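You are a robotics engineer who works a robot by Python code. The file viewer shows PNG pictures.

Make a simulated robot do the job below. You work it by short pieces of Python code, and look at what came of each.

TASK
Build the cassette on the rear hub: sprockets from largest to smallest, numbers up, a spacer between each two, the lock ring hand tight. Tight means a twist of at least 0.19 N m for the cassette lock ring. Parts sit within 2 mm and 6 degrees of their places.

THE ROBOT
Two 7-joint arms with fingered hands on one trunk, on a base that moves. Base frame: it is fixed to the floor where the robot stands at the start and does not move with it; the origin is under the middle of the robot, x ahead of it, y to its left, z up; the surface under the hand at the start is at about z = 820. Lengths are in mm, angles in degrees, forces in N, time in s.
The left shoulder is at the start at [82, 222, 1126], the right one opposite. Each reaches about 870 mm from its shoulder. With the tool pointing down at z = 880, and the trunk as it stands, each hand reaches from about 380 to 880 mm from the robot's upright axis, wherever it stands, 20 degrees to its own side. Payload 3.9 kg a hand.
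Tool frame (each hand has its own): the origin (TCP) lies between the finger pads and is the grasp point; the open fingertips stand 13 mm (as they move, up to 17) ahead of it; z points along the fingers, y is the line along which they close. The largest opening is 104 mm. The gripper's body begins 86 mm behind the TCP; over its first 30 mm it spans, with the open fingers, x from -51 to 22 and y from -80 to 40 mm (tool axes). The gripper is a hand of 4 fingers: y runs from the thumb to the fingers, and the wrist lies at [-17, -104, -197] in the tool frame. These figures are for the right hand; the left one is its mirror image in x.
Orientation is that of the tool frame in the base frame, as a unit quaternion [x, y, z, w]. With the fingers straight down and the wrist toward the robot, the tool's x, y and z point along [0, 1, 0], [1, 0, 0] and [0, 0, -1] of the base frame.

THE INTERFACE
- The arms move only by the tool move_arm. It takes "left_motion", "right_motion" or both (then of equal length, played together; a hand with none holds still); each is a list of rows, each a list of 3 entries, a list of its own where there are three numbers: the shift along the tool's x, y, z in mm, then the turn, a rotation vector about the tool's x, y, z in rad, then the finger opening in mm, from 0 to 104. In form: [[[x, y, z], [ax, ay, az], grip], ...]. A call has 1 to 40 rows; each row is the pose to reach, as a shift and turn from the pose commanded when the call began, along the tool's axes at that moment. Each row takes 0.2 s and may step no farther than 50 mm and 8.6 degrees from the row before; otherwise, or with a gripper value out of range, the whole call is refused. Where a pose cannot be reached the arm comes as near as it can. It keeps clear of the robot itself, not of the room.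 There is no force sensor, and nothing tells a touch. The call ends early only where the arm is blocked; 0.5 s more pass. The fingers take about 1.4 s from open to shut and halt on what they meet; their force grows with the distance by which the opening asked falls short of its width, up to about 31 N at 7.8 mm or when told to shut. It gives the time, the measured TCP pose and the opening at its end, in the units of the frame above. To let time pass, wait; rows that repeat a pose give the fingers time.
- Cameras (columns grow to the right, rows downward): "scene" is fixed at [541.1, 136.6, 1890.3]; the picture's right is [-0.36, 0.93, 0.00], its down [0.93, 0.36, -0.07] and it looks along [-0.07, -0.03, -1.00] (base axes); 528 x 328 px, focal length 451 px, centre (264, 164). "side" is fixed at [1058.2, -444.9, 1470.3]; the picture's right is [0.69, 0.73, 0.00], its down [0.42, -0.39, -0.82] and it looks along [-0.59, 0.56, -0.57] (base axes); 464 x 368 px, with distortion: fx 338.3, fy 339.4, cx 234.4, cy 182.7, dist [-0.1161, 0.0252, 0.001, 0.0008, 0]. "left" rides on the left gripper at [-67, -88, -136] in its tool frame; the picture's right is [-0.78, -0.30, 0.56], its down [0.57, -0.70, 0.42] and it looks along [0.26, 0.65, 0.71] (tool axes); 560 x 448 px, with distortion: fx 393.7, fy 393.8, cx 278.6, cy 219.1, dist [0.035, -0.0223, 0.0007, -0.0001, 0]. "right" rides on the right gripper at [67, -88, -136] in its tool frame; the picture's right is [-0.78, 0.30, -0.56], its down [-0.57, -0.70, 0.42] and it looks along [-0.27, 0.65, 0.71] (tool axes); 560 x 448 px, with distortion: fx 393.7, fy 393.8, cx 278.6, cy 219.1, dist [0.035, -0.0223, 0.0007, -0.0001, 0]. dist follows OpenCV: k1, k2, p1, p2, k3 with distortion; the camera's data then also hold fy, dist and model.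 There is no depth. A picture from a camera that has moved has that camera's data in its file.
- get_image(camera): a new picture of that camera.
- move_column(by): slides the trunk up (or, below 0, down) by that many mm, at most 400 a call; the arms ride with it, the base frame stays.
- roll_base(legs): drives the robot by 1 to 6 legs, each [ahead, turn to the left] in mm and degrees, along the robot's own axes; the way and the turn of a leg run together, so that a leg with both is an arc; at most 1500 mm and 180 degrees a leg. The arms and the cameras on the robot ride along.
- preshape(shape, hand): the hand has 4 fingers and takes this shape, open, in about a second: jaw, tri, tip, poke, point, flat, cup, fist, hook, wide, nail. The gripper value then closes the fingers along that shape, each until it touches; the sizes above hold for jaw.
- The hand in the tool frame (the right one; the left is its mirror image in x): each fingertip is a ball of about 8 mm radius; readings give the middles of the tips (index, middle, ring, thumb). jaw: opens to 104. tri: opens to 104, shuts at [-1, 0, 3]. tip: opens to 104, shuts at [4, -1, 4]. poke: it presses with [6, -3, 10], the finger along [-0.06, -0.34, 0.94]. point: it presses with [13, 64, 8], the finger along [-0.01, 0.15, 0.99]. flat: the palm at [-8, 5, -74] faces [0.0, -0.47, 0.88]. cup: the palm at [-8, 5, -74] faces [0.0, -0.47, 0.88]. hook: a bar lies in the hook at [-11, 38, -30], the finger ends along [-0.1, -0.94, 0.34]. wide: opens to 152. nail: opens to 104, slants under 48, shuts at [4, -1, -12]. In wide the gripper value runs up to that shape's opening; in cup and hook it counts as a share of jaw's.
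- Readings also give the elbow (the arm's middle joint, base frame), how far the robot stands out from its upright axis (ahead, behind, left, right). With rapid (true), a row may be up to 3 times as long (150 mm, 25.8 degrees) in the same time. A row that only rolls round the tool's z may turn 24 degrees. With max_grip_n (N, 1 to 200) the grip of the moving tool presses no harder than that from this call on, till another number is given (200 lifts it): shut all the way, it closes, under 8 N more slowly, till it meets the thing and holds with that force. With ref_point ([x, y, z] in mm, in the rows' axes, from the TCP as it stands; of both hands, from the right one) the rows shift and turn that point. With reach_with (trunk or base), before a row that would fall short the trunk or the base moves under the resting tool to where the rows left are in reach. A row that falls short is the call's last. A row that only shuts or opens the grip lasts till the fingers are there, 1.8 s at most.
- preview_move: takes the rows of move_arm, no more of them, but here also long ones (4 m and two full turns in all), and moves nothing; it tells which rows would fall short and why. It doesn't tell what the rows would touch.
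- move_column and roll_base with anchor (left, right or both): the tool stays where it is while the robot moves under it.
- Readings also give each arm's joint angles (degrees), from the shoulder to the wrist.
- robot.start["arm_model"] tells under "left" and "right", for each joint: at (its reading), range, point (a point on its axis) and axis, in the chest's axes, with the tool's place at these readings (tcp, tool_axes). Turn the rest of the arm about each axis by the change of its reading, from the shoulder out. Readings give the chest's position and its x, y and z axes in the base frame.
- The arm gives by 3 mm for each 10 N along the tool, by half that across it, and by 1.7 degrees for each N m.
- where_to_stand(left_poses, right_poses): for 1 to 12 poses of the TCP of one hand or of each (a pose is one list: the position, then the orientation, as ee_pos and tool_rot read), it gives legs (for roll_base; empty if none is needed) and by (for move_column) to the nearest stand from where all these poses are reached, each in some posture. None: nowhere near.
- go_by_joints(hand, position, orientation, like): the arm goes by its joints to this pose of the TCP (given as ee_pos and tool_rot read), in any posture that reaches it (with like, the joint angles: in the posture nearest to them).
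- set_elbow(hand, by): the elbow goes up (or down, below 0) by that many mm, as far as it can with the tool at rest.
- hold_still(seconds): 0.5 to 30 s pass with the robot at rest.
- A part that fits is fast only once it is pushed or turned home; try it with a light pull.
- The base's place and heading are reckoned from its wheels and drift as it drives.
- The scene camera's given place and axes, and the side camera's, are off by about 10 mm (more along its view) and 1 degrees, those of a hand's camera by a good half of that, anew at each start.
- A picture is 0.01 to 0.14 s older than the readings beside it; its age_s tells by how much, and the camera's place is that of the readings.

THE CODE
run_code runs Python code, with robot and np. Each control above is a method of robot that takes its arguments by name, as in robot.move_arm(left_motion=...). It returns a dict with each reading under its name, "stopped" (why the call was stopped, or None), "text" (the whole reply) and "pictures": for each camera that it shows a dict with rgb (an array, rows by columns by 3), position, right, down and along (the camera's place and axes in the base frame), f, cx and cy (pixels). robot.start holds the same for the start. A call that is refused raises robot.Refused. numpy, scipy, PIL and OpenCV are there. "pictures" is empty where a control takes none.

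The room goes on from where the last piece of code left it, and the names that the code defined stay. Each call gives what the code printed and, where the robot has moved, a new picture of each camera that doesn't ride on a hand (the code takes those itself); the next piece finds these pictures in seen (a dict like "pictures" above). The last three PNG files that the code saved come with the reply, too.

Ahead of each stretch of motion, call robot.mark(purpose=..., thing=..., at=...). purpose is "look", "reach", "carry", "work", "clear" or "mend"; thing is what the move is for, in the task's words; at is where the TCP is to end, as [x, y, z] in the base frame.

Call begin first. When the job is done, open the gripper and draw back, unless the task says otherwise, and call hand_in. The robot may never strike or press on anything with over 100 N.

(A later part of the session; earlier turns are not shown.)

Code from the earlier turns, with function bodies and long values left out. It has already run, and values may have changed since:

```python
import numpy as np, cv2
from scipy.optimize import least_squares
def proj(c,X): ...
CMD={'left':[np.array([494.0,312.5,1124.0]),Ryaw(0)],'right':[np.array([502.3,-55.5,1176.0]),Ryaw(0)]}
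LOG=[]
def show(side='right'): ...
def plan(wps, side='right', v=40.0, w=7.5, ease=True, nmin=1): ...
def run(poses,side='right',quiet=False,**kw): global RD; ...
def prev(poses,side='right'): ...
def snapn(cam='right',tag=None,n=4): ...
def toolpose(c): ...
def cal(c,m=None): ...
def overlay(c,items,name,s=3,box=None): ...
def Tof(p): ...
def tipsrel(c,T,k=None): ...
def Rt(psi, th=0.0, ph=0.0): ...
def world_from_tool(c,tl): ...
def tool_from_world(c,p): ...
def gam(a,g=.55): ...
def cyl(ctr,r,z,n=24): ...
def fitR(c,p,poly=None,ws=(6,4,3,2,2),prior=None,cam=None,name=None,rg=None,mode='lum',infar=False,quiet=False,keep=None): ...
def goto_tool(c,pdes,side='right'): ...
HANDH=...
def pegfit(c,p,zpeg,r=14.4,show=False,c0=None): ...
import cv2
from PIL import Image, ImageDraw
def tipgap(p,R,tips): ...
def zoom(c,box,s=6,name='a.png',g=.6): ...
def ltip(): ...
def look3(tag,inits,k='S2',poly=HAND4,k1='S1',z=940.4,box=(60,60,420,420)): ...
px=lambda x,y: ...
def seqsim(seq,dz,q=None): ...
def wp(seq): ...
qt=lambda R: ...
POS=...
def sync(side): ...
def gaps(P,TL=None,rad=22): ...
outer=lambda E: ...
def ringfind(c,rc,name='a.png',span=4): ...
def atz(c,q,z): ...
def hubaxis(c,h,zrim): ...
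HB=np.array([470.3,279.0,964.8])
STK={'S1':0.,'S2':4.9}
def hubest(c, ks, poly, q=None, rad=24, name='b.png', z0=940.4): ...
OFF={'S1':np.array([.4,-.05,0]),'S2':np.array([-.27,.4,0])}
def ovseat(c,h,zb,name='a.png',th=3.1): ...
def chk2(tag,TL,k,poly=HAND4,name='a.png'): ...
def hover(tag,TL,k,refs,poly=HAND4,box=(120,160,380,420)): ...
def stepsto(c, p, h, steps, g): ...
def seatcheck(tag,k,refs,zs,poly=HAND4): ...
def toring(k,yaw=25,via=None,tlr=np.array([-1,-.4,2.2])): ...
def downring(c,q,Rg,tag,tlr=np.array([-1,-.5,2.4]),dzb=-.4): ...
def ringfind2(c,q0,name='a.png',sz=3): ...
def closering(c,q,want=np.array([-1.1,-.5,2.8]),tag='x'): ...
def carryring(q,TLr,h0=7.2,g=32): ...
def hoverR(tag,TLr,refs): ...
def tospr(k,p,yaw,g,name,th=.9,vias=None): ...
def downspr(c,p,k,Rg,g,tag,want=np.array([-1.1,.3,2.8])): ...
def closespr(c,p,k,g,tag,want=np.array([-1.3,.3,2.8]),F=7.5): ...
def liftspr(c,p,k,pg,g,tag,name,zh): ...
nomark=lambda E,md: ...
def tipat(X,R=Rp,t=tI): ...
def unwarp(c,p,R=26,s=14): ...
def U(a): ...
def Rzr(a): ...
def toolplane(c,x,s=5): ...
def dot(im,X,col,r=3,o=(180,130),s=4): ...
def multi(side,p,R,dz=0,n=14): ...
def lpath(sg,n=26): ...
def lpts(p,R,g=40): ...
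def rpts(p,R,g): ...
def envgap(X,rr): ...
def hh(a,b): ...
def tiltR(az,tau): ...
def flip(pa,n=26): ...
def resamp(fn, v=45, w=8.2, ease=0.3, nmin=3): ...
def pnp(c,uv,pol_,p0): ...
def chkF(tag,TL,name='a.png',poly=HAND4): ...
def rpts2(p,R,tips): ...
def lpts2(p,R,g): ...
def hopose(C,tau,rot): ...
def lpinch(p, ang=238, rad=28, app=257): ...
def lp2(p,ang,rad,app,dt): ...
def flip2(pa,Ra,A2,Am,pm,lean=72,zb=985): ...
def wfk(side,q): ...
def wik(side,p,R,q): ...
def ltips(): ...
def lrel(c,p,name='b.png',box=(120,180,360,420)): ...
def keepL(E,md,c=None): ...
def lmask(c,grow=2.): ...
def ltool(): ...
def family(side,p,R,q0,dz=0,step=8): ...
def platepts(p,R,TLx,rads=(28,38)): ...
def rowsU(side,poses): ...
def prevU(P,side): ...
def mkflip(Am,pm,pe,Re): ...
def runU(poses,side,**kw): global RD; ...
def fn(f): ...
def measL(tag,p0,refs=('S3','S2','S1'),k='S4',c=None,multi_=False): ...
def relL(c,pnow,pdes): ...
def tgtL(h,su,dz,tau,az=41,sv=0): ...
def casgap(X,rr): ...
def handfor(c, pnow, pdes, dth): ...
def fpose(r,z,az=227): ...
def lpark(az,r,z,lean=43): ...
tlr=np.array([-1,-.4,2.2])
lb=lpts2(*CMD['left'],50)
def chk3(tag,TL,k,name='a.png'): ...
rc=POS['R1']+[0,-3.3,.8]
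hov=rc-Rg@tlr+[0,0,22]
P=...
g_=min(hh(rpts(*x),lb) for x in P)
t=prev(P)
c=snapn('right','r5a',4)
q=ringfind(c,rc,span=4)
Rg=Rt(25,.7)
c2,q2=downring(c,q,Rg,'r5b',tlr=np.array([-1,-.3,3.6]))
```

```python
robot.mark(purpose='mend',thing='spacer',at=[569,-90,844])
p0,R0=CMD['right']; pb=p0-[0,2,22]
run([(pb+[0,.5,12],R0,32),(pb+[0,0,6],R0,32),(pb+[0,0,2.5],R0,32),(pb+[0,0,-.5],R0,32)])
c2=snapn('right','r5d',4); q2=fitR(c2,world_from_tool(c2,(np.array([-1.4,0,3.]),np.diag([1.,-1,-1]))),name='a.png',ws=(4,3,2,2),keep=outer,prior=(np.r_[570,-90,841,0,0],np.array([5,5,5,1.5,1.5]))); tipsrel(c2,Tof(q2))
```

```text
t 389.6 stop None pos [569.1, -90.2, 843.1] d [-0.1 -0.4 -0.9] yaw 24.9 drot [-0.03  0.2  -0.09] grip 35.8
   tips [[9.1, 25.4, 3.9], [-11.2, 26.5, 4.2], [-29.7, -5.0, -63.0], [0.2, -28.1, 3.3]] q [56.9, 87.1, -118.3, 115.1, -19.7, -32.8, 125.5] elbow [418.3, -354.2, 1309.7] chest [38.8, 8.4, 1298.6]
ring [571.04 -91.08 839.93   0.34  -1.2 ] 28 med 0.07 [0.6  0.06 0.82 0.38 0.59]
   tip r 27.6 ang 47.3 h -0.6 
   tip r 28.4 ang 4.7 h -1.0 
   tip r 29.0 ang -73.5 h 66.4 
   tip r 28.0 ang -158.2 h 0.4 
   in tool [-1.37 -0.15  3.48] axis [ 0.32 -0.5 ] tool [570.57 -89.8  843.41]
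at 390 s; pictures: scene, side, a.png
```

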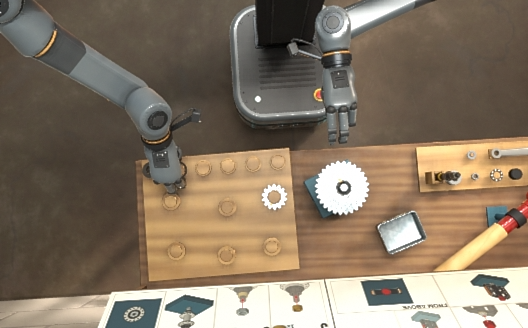

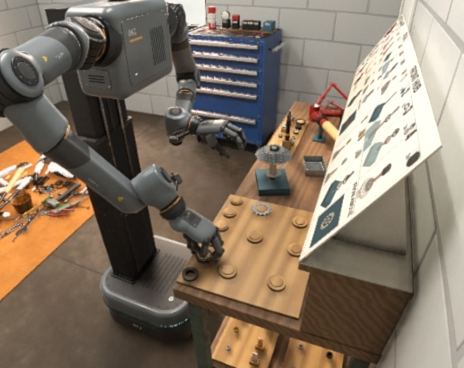

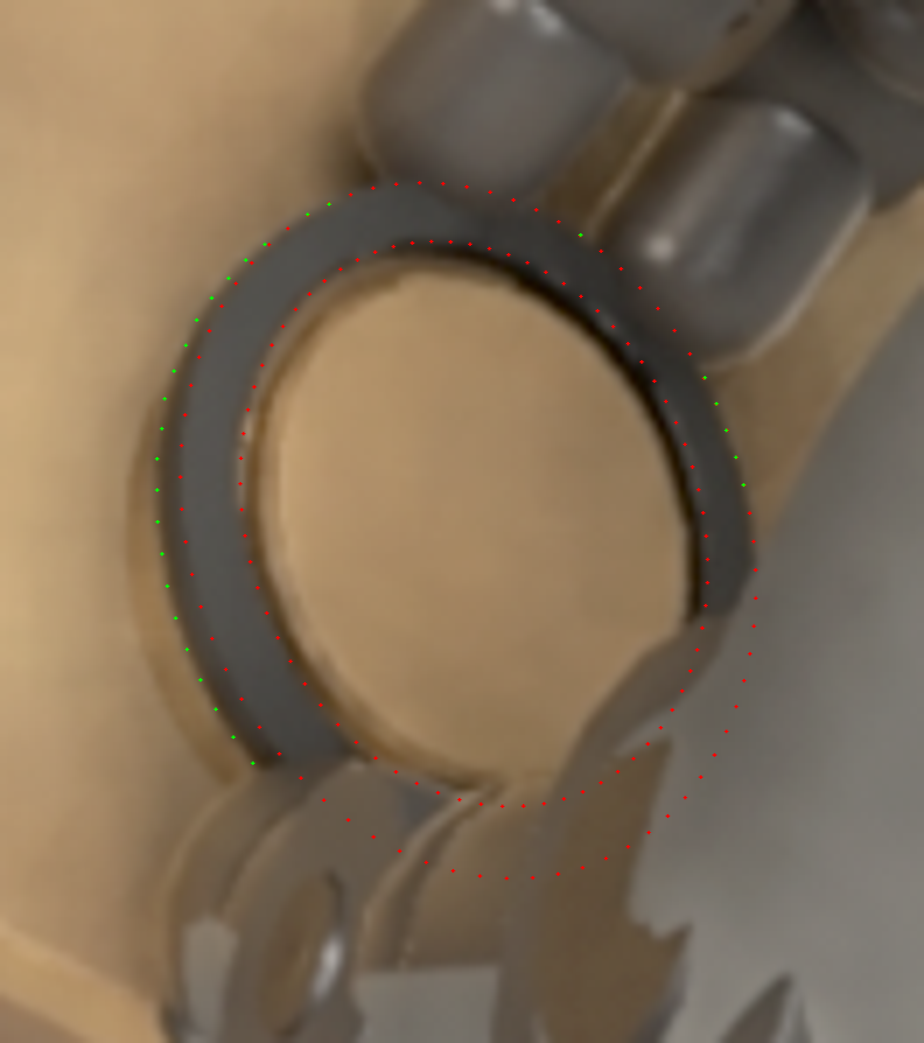

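```python
for r_ in (15.6,16.1): print(r_,pegfit(c2,np.r_[q2[:3],0,0,0],q2[2]+.3,r=r_))
p1,R0=CMD['right']; R1=Rt(25,1.6); p1=p1+[0,0,-.55]
robot.mark(purpose='carry',thing='spacer',at=[470,279,966])
run([(p1,R1,32),(p1+[0,0,1.5],R1,32),(p1+[0,0,5],R1,32),(p1+[0,0,12],R1,32),(p1+[0,2,22],R1,32)])
c3=snapn('right','r5e',4); q3=fitR(c3,world_from_tool(c3,(np.array([-1.3,0,2.9]),np.diag([1.,-1,-1]))),name='a.png',infar=True,ws=(4,3,2,2)); tipsrel(c3,Tof(q3)); TLr=tool_from_world(c3,q3)
```

```text
15.6 [-0.8 -0.2]
16.1 [-0.35 -0.5 ]
t 391.1 stop None pos [568.7, -89.1, 864.4] d [-0.5 -1.3 -1. ] yaw 24.7 drot [ 0.21  0.07 -0.25] grip 36.0
   tips [[9.1, 25.4, 3.9], [-11.2, 26.5, 4.2], [-29.7, -5.0, -63.0], [0.2, -28.1, 3.3]] q [59.2, 89.7, -119.6, 118.3, -19.4, -33.5, 124.5] elbow [413.7, -363.9, 1322.9] chest [38.0, 8.8, 1302.1]
ring [570.3  -89.65 859.15   1.95  -4.29] 80 med 0.09 [0.24 0.04 0.32 0.17 0.21]
   tip r 27.5 ang 48.0 h -0.4 
   tip r 28.1 ang 5.1 h -0.8 
   tip r 28.3 ang -67.8 h 68.0 
   tip r 28.1 ang -158.8 h 3.1 
   in tool [-1.65  0.1   4.87] axis [ 0.16 -3.17] tool [569.4  -88.26 864.02]
at 391 s; pictures: scene, side, a.png
```

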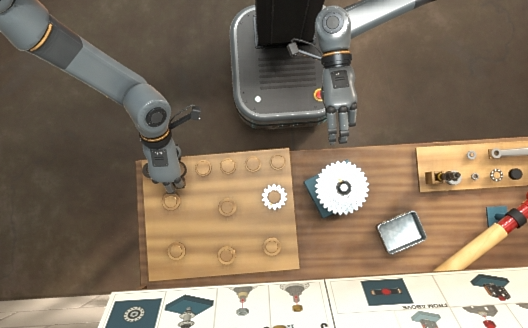

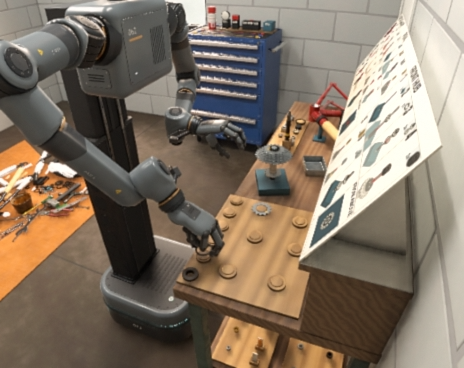

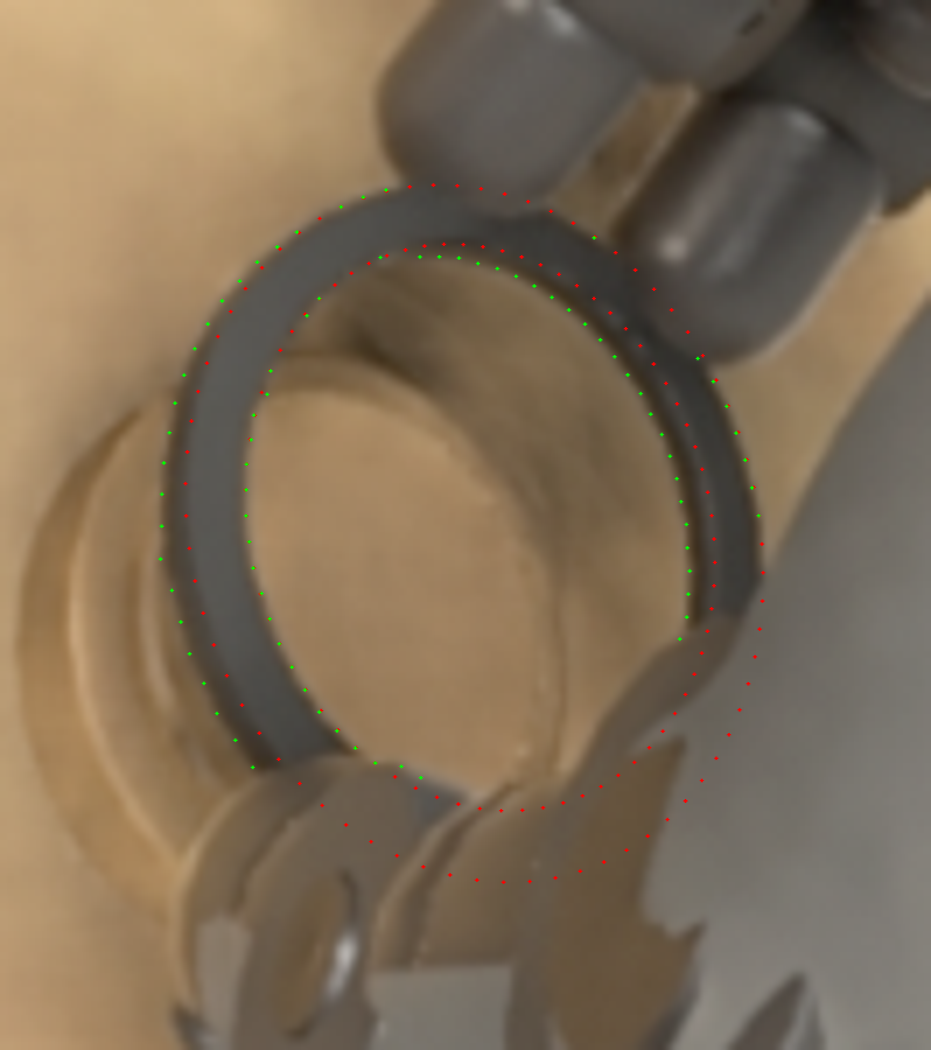

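```python
SN={x['tag']:x for x in LOG}
ims=[]
for t in ('r4c','r5c','r5d','r5e'):
    im=cv2.resize(gam(SN[t]['rgb'][255:385,220:330],.6),None,fx=5,fy=5,interpolation=cv2.INTER_CUBIC)
    for v in range(0,650,50): cv2.line(im,(0,v),(550,v),(0,255,0),1)
    for v in range(0,550,50): cv2.line(im,(v,0),(v,650),(0,255,0),1)
    cv2.putText(im,t,(5,20),0,.7,(255,0,0),2); ims.append(im)
Image.fromarray(np.vstack([np.hstack(ims[:2]),np.hstack(ims[2:])])).save('a.png')
```

```text
at 391 s; pictures: a.png
```

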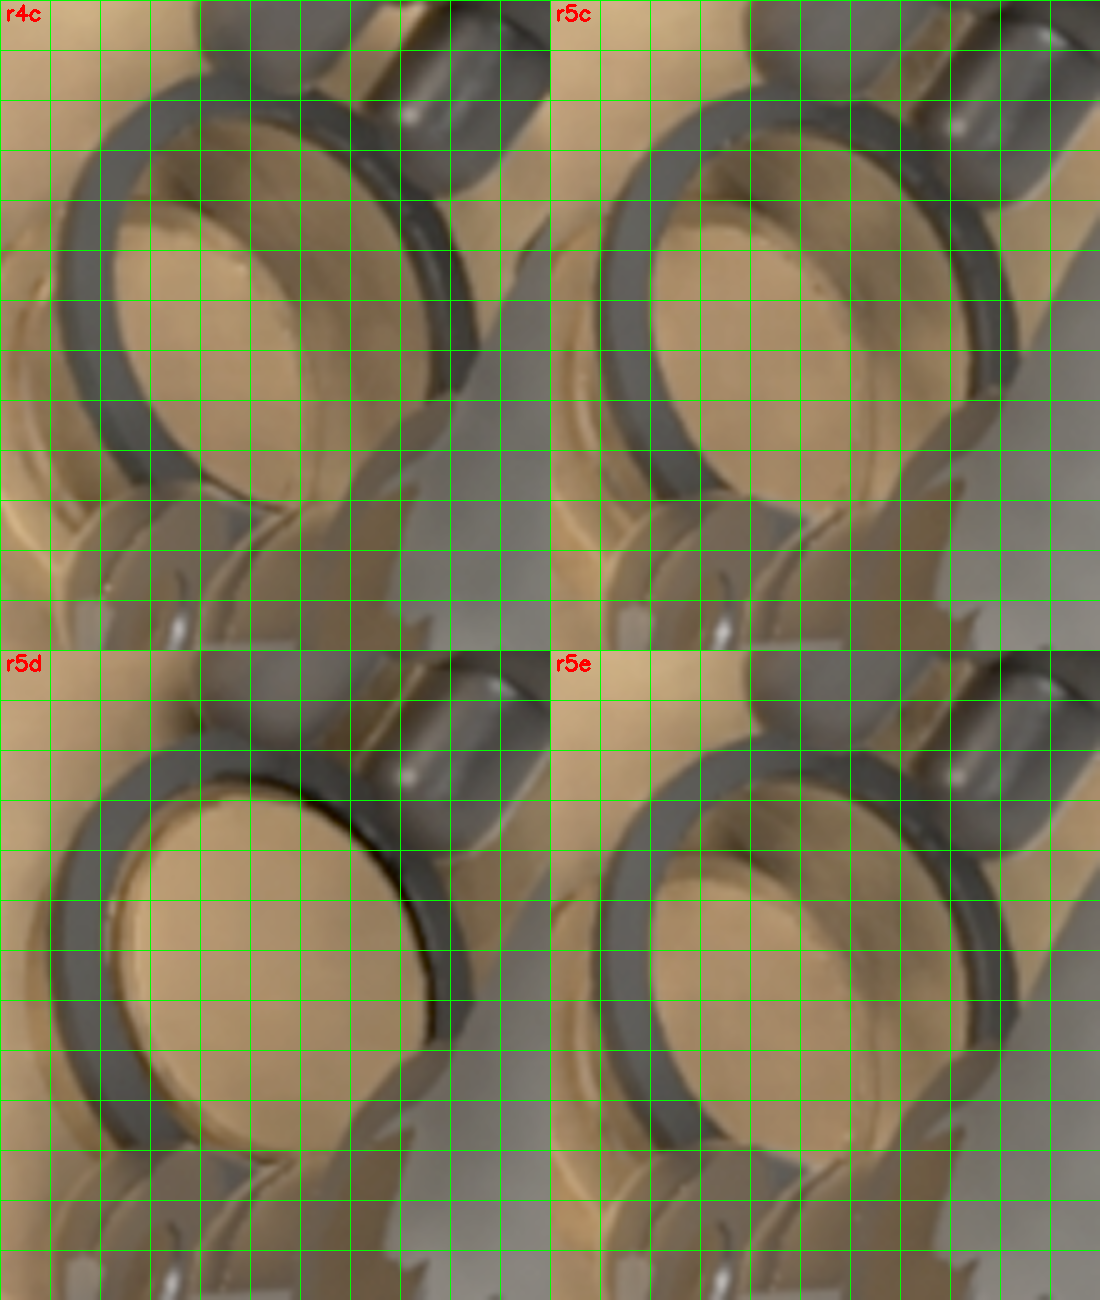

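```python
RD=robot.hold_still(seconds=2.0)
c4=snapn('right','r5f',4); q4=fitR(c4,world_from_tool(c4,TLr),name='a.png',infar=True,ws=(4,3,2,2)); tipsrel(c4,Tof(q4))
```

```text
ring [570.32 -89.9  859.19   1.98  -4.29] 76 med 0.11 [0.24 0.04 0.32 0.18 0.21]
   tip r 27.5 ang 48.0 h -0.4 
   tip r 28.1 ang 5.1 h -0.8 
   tip r 28.2 ang -67.8 h 68.0 
   tip r 28.1 ang -158.8 h 3.1 
   in tool [-1.65  0.09  4.84] axis [ 0.13 -3.16] tool [569.42 -88.51 864.03]
at 393 s; pictures: scene, side, a.png
```

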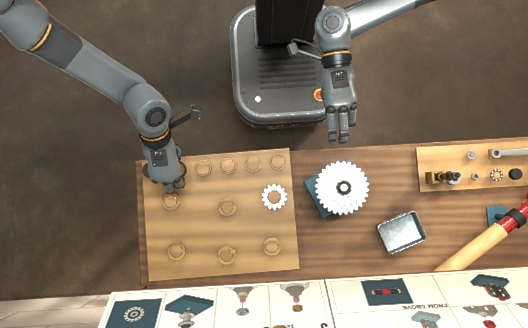

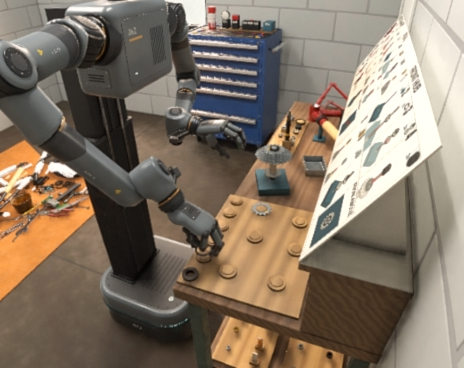

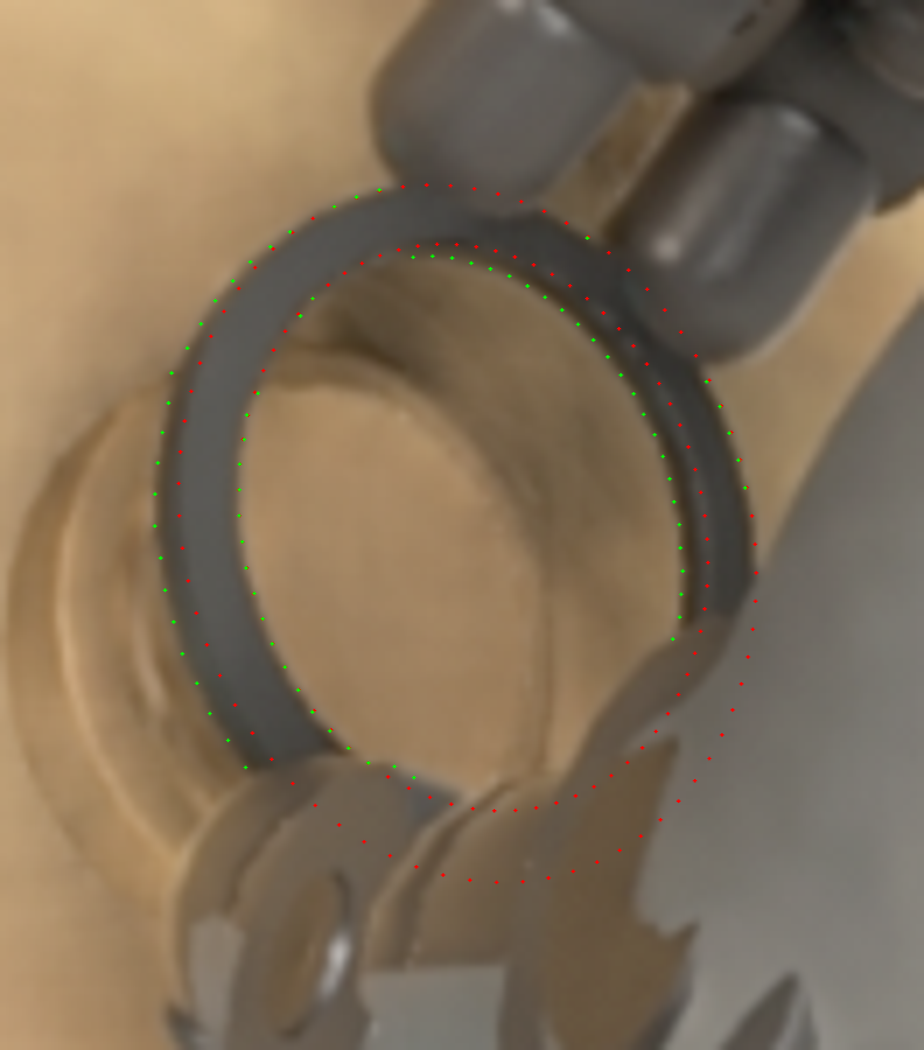

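```python
TLr=tool_from_world(c4,q4); R1=Rt(25,.3); p1=np.array([470.0,279.2,HB[2]+7.5])-R1@TLr[0]; p0,R0=CMD['right']
P=plan([(np.array([578,10,864.]),R1,32),(np.array([552,125,915.]),R1,32),(np.array([515,200,980.]),R1,32),(p1+[8,-18,8],R1,32),(p1+[0,-1,3.5],R1,32),(p1,R1,32)],v=18)
gaps(P,TLr); g_=min(hh(rpts(*x),lb) for x in P); t=prev(P); print(t[:25],g_,min(round(tipgap(p,R,RD['right_fingertips'])) for p,R,_ in P),min(casgap(*rpts2(p,R,RD['right_fingertips'])) for p,R,_ in P[:-2])); assert g_>25 and t.startswith('every')
run(P)
c,q,h,e=hoverR('r5g',TLr,['S4','S3','S2'])
cl=snapn('left','zl24'); zoom(cl,(220,130,380,260),7,'b.png',.6)
```

```text
rows 29 min gaps hand/body/wrist/cam/poster/part [  5.  98.  92. 116. 114.   4.] from row 3 [  5.  98.  92. 116. 114.   4.]
every row is in reach
rig 67.52363930810687 5 9.585302156932912
t 399.3 stop None pos [468.2, 280.3, 975.2] d [-1.  -0.3 -1.9] yaw 24.9 drot [ 0.01  0.05 -0.09] grip 31.2
   tips [[8.4, 22.3, 4.1], [-10.9, 24.3, 4.0], [-29.9, -6.9, -55.7], [0.1, -24.1, 2.6]] q [88.0, 34.5, -104.7, 114.4, 40.2, -72.2, 116.6] elbow [499.0, -79.6, 1315.8] chest [37.7, 9.2, 1294.9]
ring [471.38 278.07 971.39   7.19  -5.1 ] 12 med 0.61 [0.61 0.19 0.56 0.83 1.33]
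score 25 S4 [ 470.24  278.49  956.62    0.01   -0.02 -130.51] 7 med 0.13 [0.28 0.13 0.37 0.15 0.15 0.28]
score 35 S3 [ 470.2   278.86  951.64    0.04   -0.05 -129.94] 16 med 0.14 [0.21 0.08 0.28 0.14 0.13 0.15]
score 46 S2 [ 471.01  278.26  946.01    0.12   -0.12 -130.84] 20 med 0.15 [0.18 0.08 0.21 0.14 0.12 0.13]
hub [[470.44, 278.79, 965.92], [470.4, 278.66, 965.94], [470.74, 278.66, 965.31]]
offset fit [ 0.85 -0.64  5.67] by TL [-0.19  0.21  6.17] tilt [ 1.5 -3.2]
at 400 s; pictures: scene, side, c.png, a.png, b.png
```

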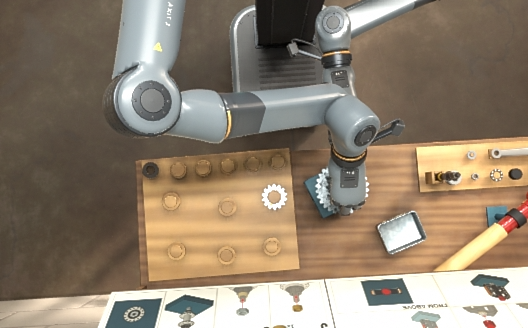

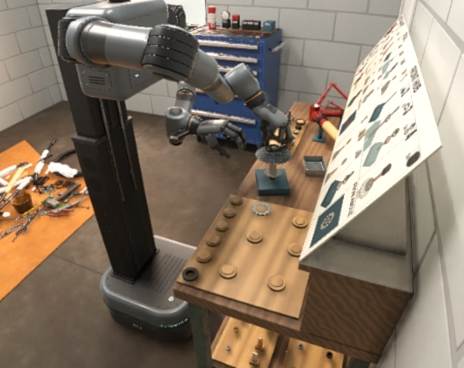

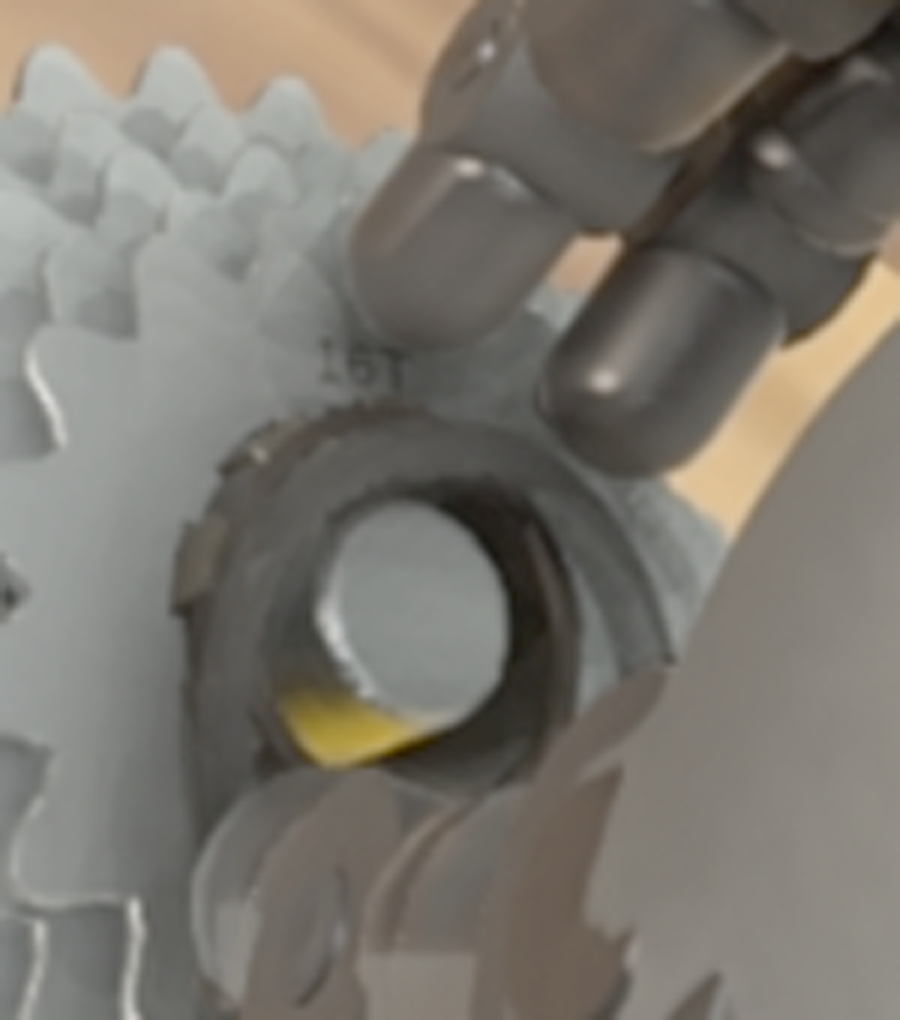

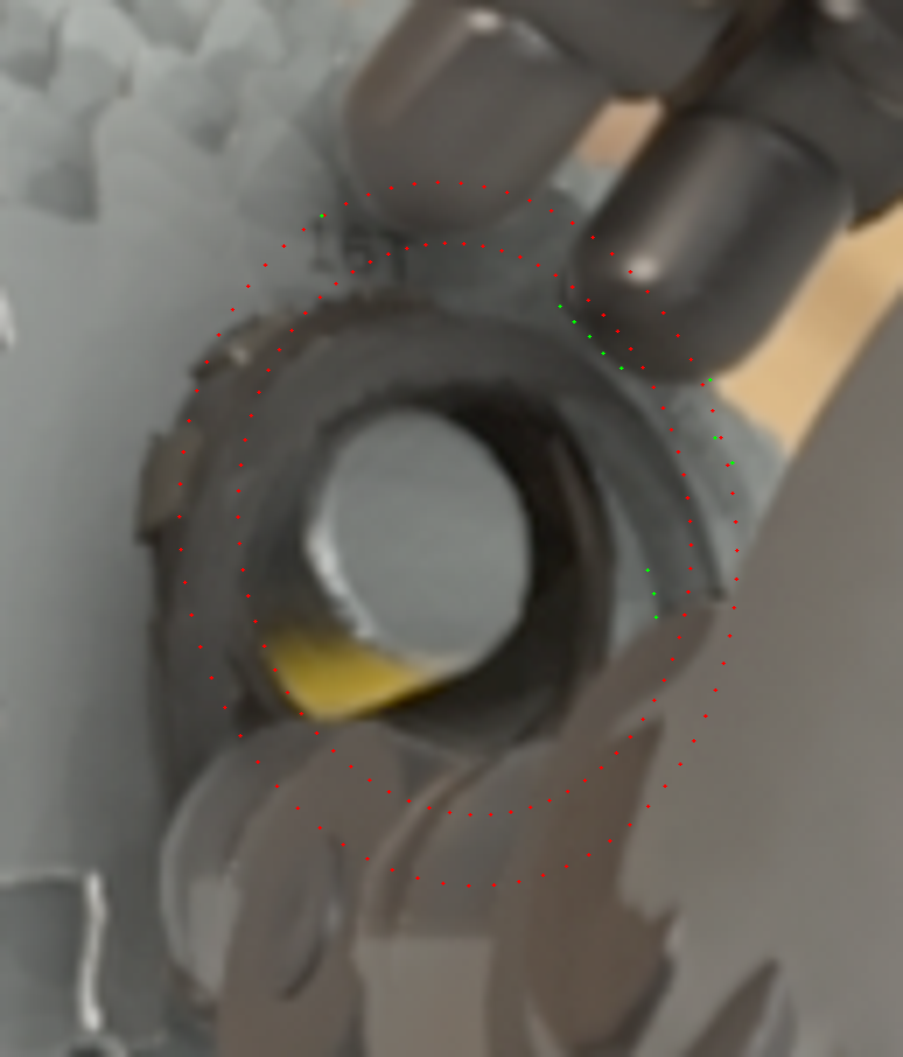

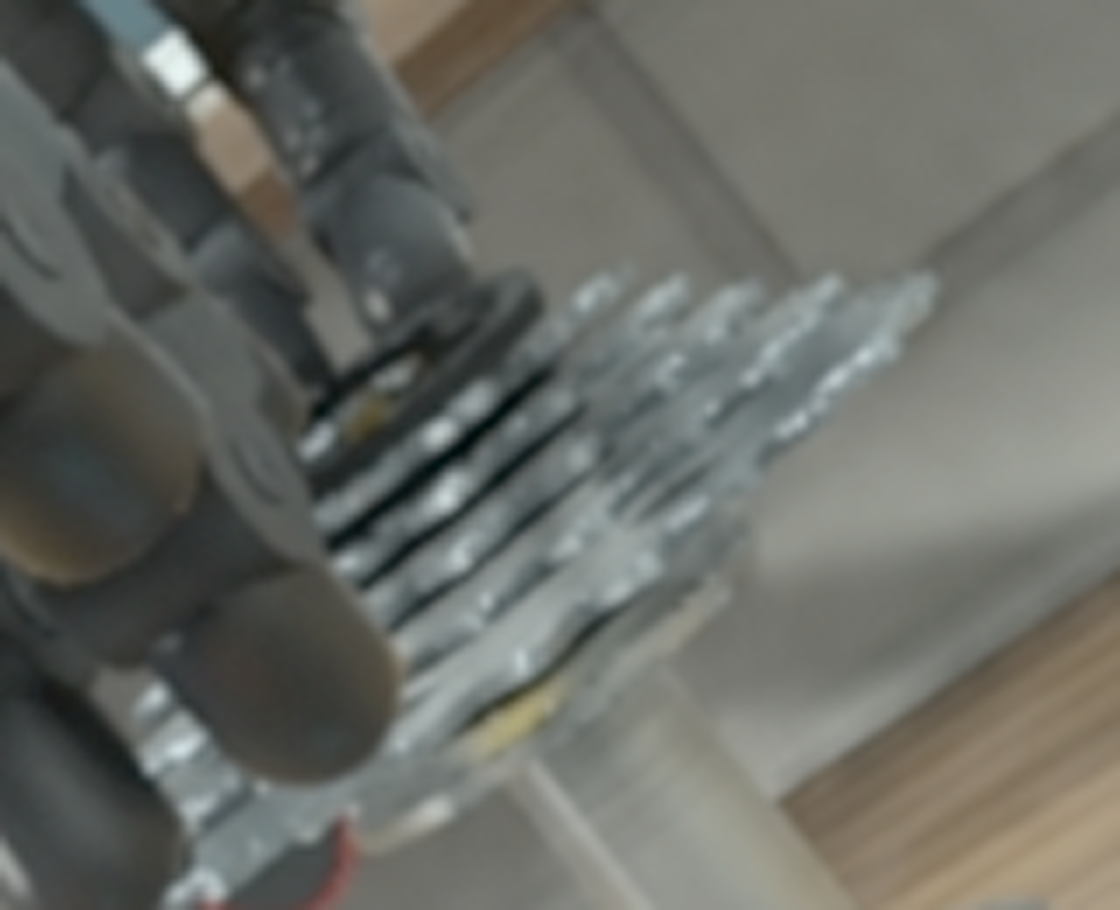

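```python
import inspect
cr=snapn('right','r5h',6); cl=snapn('left','zl25',6)
cm=cal(cr); m=proj(cm,np.array(HB[:3]))[0]; print(m, proj(cal(cl),np.array(HB[:3])))
m=m.astype(int)
zoom(cr,(m[0]-80,m[1]-70,m[0]+80,m[1]+80),6,'a.png',.6)
zoom(cl,(220,130,380,260),7,'b.png',.6)
Image.fromarray(cr['rgb']).save('c.png')
show('right')
```

```text
[265.9668481  321.80402414] [[272.79614107 203.94646661]]
t 399.3 stop None pos [468.2, 280.3, 975.2] d [-1.  -0.3 -1.9] yaw 24.9 drot [ 0.01  0.05 -0.09] grip 31.2
   tips [[8.4, 22.3, 4.1], [-10.9, 24.3, 4.0], [-29.9, -6.9, -55.7], [0.1, -24.1, 2.6]] q [88.0, 34.5, -104.7, 114.4, 40.2, -72.2, 116.6] elbow [499.0, -79.6, 1315.8] chest [37.7, 9.2, 1294.9]
at 400 s; pictures: a.png, b.png, c.png
```

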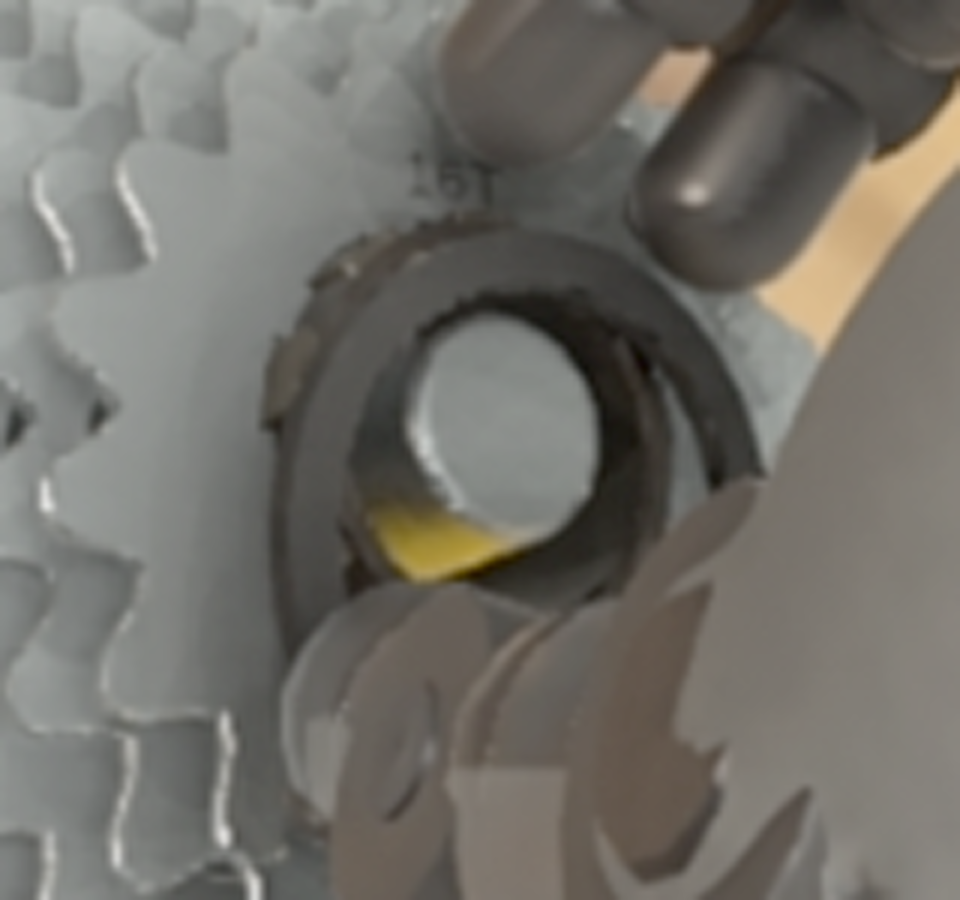

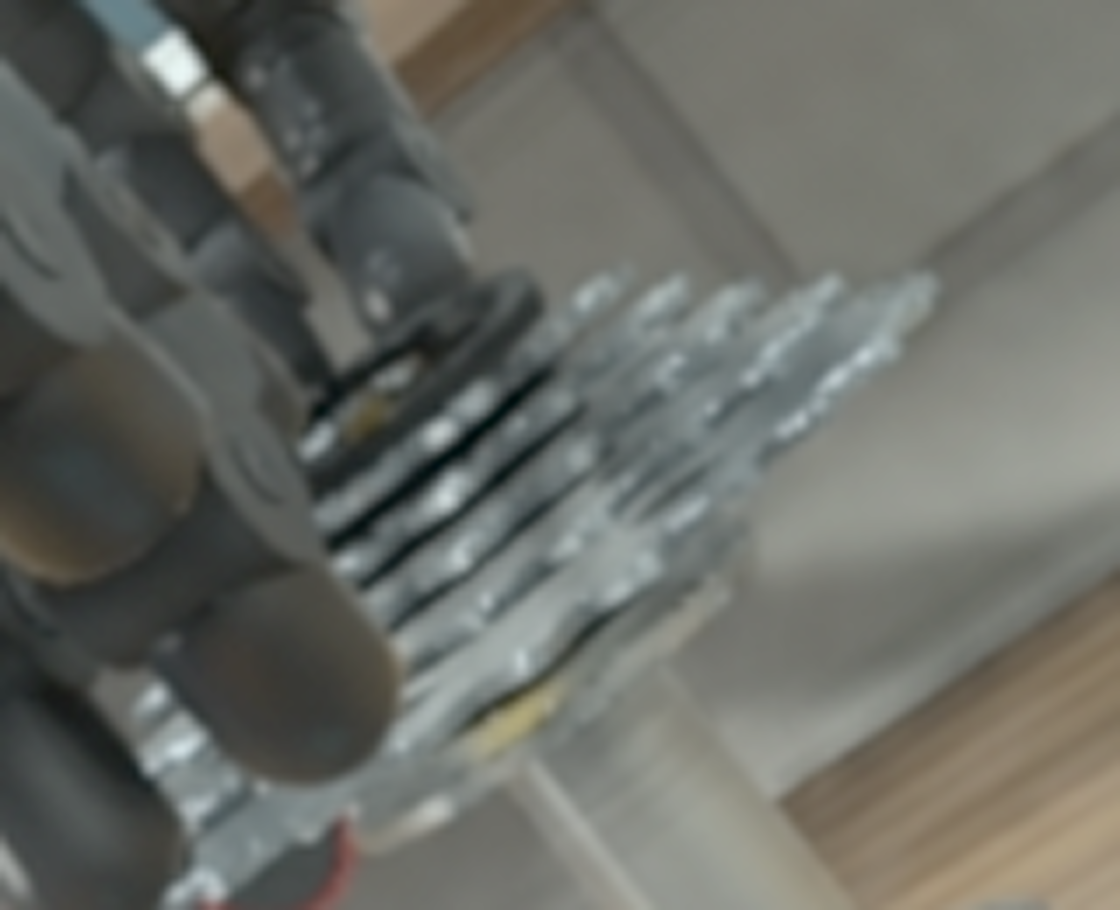

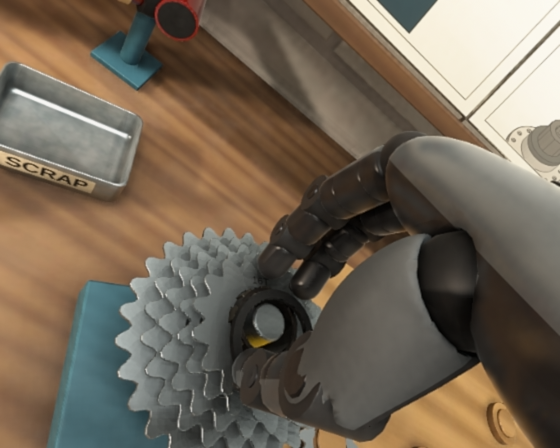

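```python
cm=cal(cr); x0,y0=185,251
Z=lambda P,s,o: (np.array(P,float)+.5)/s-.5+o
ot=Z([(310,380),(350,302),(430,245),(520,228),(600,245),(680,310),(735,400),(760,465)],6,(x0,y0))
it=Z([(350,470),(378,385),(440,315),(520,294),(680,385),(712,470)],6,(x0,y0))
ob=Z([(272,520),(280,620)],6,(x0,y0))
def circ(q,r,dz,n=360):
    T=Tof(np.r_[q[:5],0]); t=np.arange(n)*2*np.pi/n
    return T[0]+np.c_[r*np.cos(t),r*np.sin(t),np.full(n,dz)]@T[1].T
def dist(cam,P,uv):
    A=proj(cam,P); B=np.roll(A,-1,0); out=[]
    for u in uv:
        d=B-A; t=np.clip(((u-A)*d).sum(1)/(d*d).sum(1),0,1); out.append(np.linalg.norm(A+t[:,None]*d-u,axis=1).min())
    return np.array(out)
def f(q): return np.r_[dist(cm,circ(q,21.5,0),ot),dist(cm,circ(q,17.5,0),it),dist(cm,circ(q,21.5,-3),ob)]
for q0 in ([467,272,968,0,0],[467,272,967,8,-5],[466,272,968,-5,5]):
    s=least_squares(f,q0); print(s.x.round(2),np.sqrt(np.mean(s.fun**2)))
q=s.x
cc=dict(cr); cc['rgb']=gam(cr['rgb'],.55)
overlay(cc,[(proj(cm,circ(q,21.5,0,72)),(255,0,0)),(proj(cm,circ(q,17.5,0,72)),(255,0,0)),(proj(cm,cyl(HB,16.2,HB[2],48)),(0,255,0)),(proj(cm,cyl(HB,8.5,HB[2]+.8,48)),(0,255,255))],'a.png',6,(185,251,345,401))
cml=cal(cl); cc=dict(cl); cc['rgb']=gam(cl['rgb'],.55)
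overlay(cc,[(proj(cml,circ(q,21.5,0,72)),(255,0,0)),(proj(cml,circ(q,21.5,-3,72)),(255,255,0)),(proj(cml,cyl(HB,16.2,HB[2],48)),(0,255,0))],'b.png',9,(240,150,340,230))
print(cm.keys() if hasattr(cm,'keys') else type(cm))
```

```text
[461.65 272.6  975.87   5.82   1.25] 0.9069434850761111
[461.65 272.6  975.87   5.82   1.25] 0.9069434850790935
[461.65 272.6  975.87   5.82   1.25] 0.9069434850853688
dict_keys(['f', 'fy', 'cx', 'cy', 'dist', 'position', 'right', 'down', 'along'])
at 400 s; pictures: a.png, b.png
```

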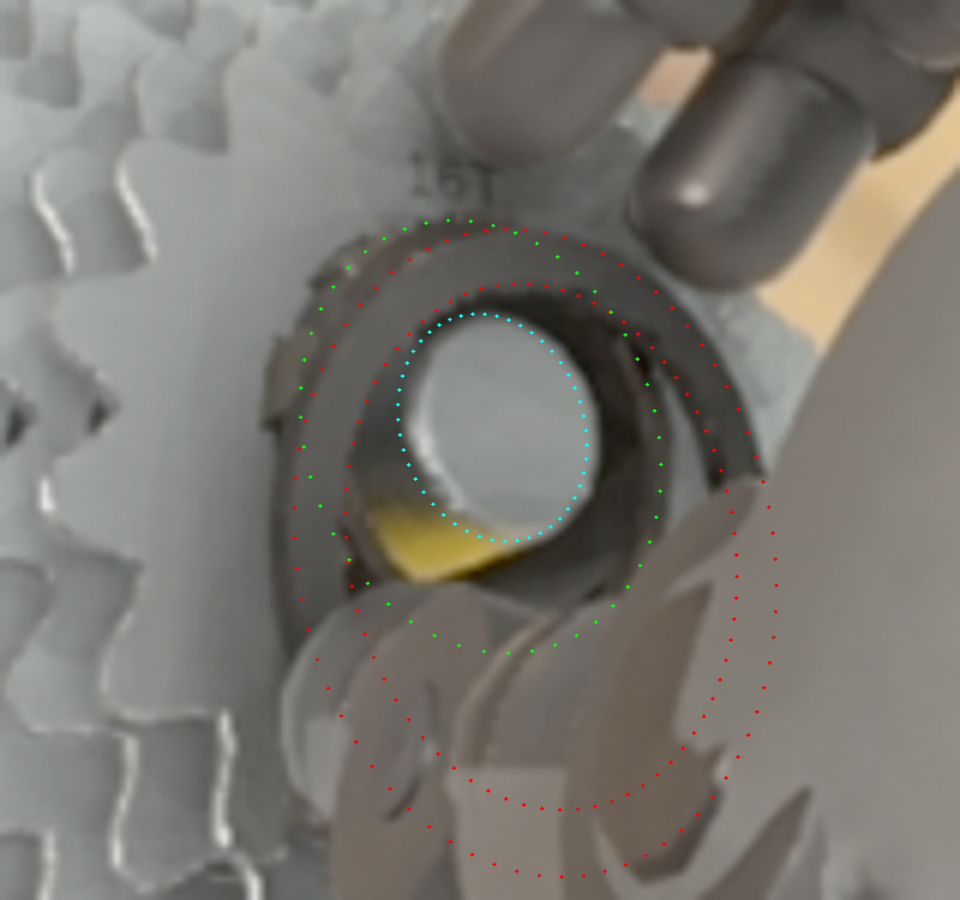

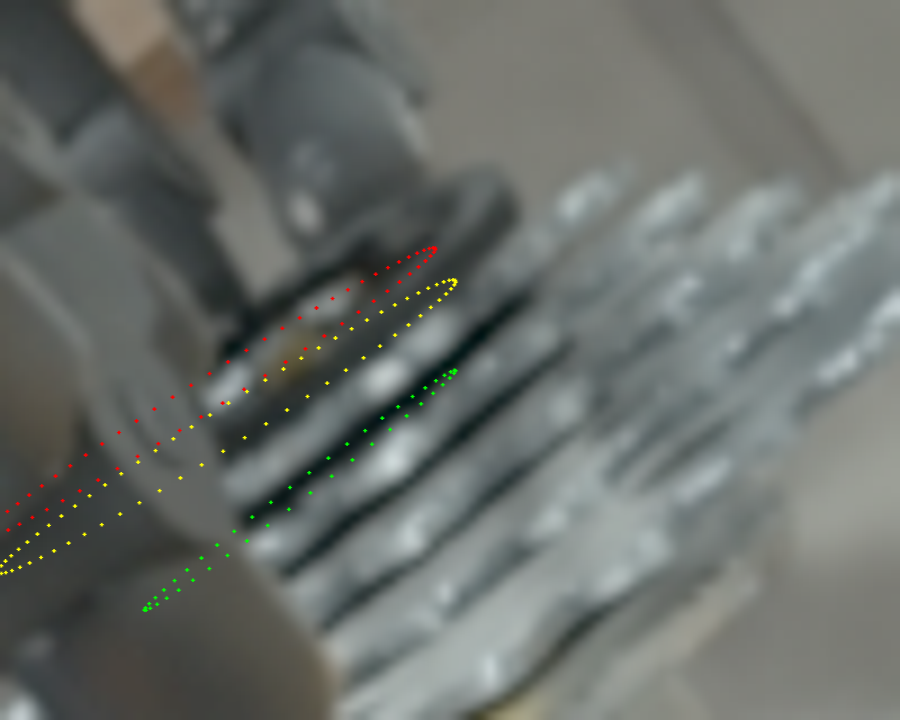

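```python
h,_=hubest(cr,['S1','S3'],HANDH,None,name=None)
def rest(d,az):
    x=(16.2**2-17.5**2+d*d)/(2*d); tau=np.arctan2(4.4,d+21.5-x); zc=h[2]+3-(d-x)*np.sin(tau)
    ax=np.cross([0,0,1],U(az))*np.degrees(tau)
    o=np.r_[h[:2],zc]+U(az)*(d+3*np.sin(tau)); return np.r_[o,ax[:2]]
s=least_squares(lambda v:f(rest(*v)),[8,230]); print(s.x,rest(*s.x).round(2),s.fun.round(1))
q=rest(*s.x)
cc=dict(cr); cc['rgb']=gam(cr['rgb'],.55)
overlay(cc,[(proj(cm,circ(q,21.5,0,72)),(255,0,0)),(proj(cm,circ(q,17.5,0,72)),(255,0,0)),(proj(cm,circ(q,21.5,-3,72)),(255,255,0)),(proj(cm,cyl(h,16.2,h[2],48)),(0,255,0))],'a.png',6,(185,251,345,401))
tp,tR=toolpose(cr); print([(tp+tR@np.array(x)-h).round(1) for x in cr['rd']['right_fingertips']])
```

```text
score 52 S1 [ 469.77  278.66  941.92    0.     -0.   -130.43] 24 med 0.06 [0.15 0.05 0.2  0.14 0.11 0.09]
score 38 S3 [ 470.04  278.74  951.68    0.02   -0.03 -130.03] 16 med 0.19 [0.21 0.07 0.28 0.14 0.13 0.14]
hub [[470.17, 278.61, 966.12], [470.24, 278.54, 965.98]]
[  7.0586303  245.65978925] [467.1  271.72 968.02   8.1   -3.66] [1.4 2.2 0.9 0.2 0.5 0.1 0.3 1.1 0.9 0.8 1.  2.  0.3 0.6 0.6 0.2]
[array([15.8, 18.8,  6.9]), array([25.7,  2.2,  7. ]), array([  5.2, -28.6,  66.4]), array([-22.8,  -8.4,   8. ])]
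at 400 s; pictures: a.png
```

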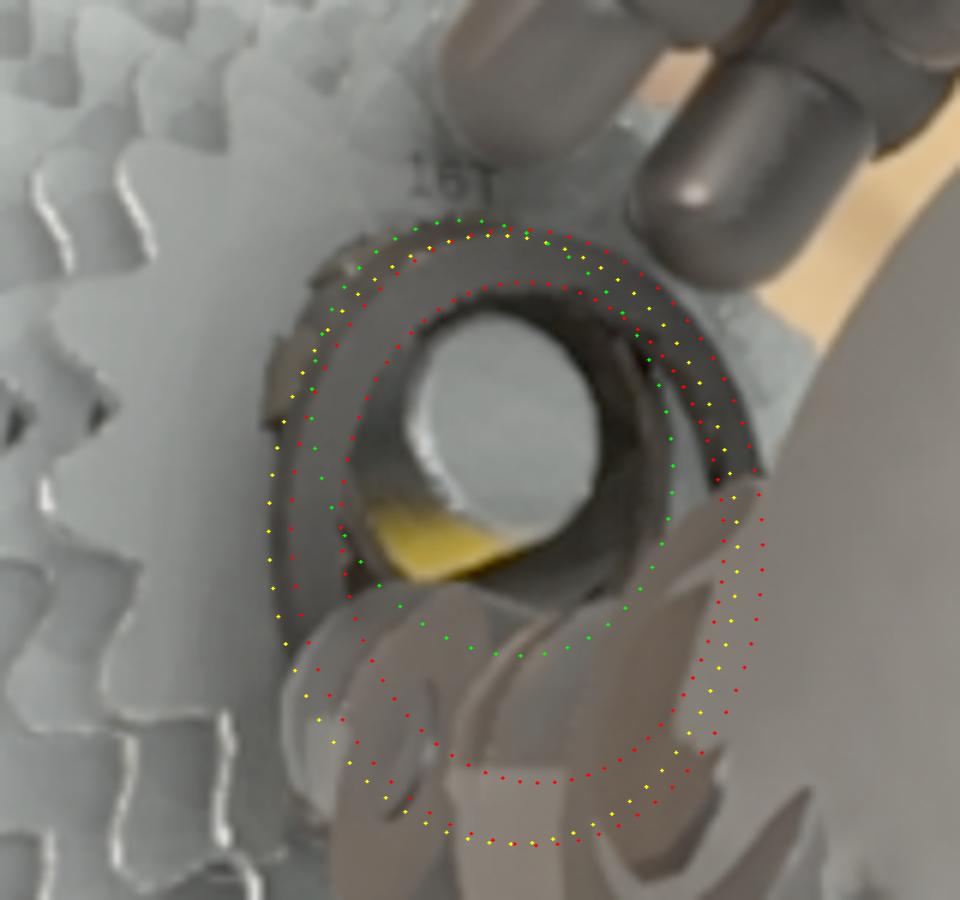

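```python
hR=h.copy(); cR=cr
R1=Rt(58,2.); th56=np.array([0,-36.3,2.2])
def thp(r,z,az=245,R=R1,t=th56): return goto_tool(cR,hR+U(az)*r+[0,0,z]-R@t)
p0=CMD['right'][0]
wps=[(p0+[0,0,3.5],Rt(26,.5),34),(thp(37,11.5,238,Rt(52,2.)),Rt(52,2.),56),(thp(38.5,5.2),R1,56)]
P=plan(wps,v=8,w=7)
print(len(P),[np.round(p[0],1) for p in P])
prev(P)
for p,R,g in P: 
    t=p+R@np.array([0,-(g/2+8.3),2.3])-(cR['cmd']['right'][0]-toolpose(cR)[0])-hR; print(np.hypot(*t[:2]).round(1),np.degrees(np.arctan2(t[1],t[0])).round(),t[2].round(1),round(g))
```

```text
7 [array([469.2, 280.6, 980.6]), array([469.4, 280.4, 980.9]), array([470.4, 279.4, 981.1]), array([471.8, 277.9, 981.2]), array([472.7, 276.4, 981.3]), array([472.9, 275.4, 979.1]), array([473. , 274.7, 975. ])]
25.4 -158.0 11.8 34
27.2 -155.0 11.9 38
30.2 -146.0 11.8 45
33.9 -134.0 11.6 52
36.6 -124.0 11.4 56
37.7 -118.0 9.2 56
38.5 -115.0 5.1 56
at 400 s; pictures: scene, side
```

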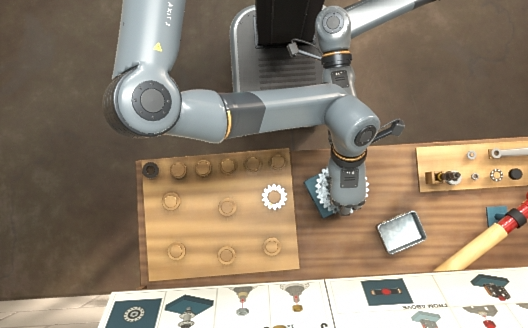

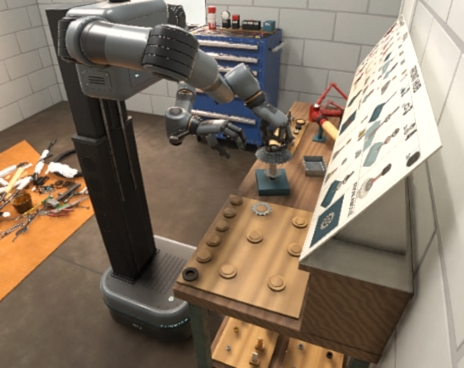

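```python
robot.mark(purpose='mend',thing='spacer',at=[float(x) for x in P[-1][0].round()])
P[0]=(P[0][0],P[0][1],32)
run(P)
c=snapn('right','r5i',5)
m=proj(cal(c),hR)[0].astype(int); zoom(c,(m[0]-80,m[1]-70,m[0]+80,m[1]+90),6,'a.png',.55)
h2,_=hubest(c,['S1','S3'],HANDH,None,name=None)
tp,tR=toolpose(c); print([(tp+tR@np.array(x)-h2).round(1) for x in c['rd']['right_fingertips']])
cl=snapn('left','zl26',4); zoom(cl,(220,130,380,260),7,'b.png',.6)
```

```text
t 401.4 stop None pos [473.6, 275.0, 973.1] d [ 0.6  0.3 -1.9] yaw 58.1 drot [0.16 0.05 0.06] grip 54.6
   tips [[9.9, 35.7, 4.6], [-11.2, 35.7, 3.9], [-30.5, -7.3, -53.8], [0.2, -37.0, 3.3]] q [87.4, 44.3, -110.3, 115.6, 27.1, -44.4, 93.2] elbow [504.8, -130.2, 1327.3] chest [38.1, 8.0, 1301.9]
score 56 S1 [ 471.07  279.56  941.81    0.06   -0.09 -130.3 ] 27 med 0.09 [0.11 0.1  0.18 0.13 0.11 0.08]
score 45 S3 [ 471.56  279.86  951.25    0.08   -0.05 -129.82] 17 med 0.14 [0.17 0.14 0.23 0.13 0.14 0.15]
hub [[471.47, 279.51, 966.01], [471.76, 279.66, 965.55]]
[array([14.5, 32.5,  6.1]), array([32.4, 21.3,  6.8]), array([ 24.8, -27.3,  62.8]), array([-15.7, -34.4,   4.6])]
at 401 s; pictures: scene, side, a.png, b.png
```

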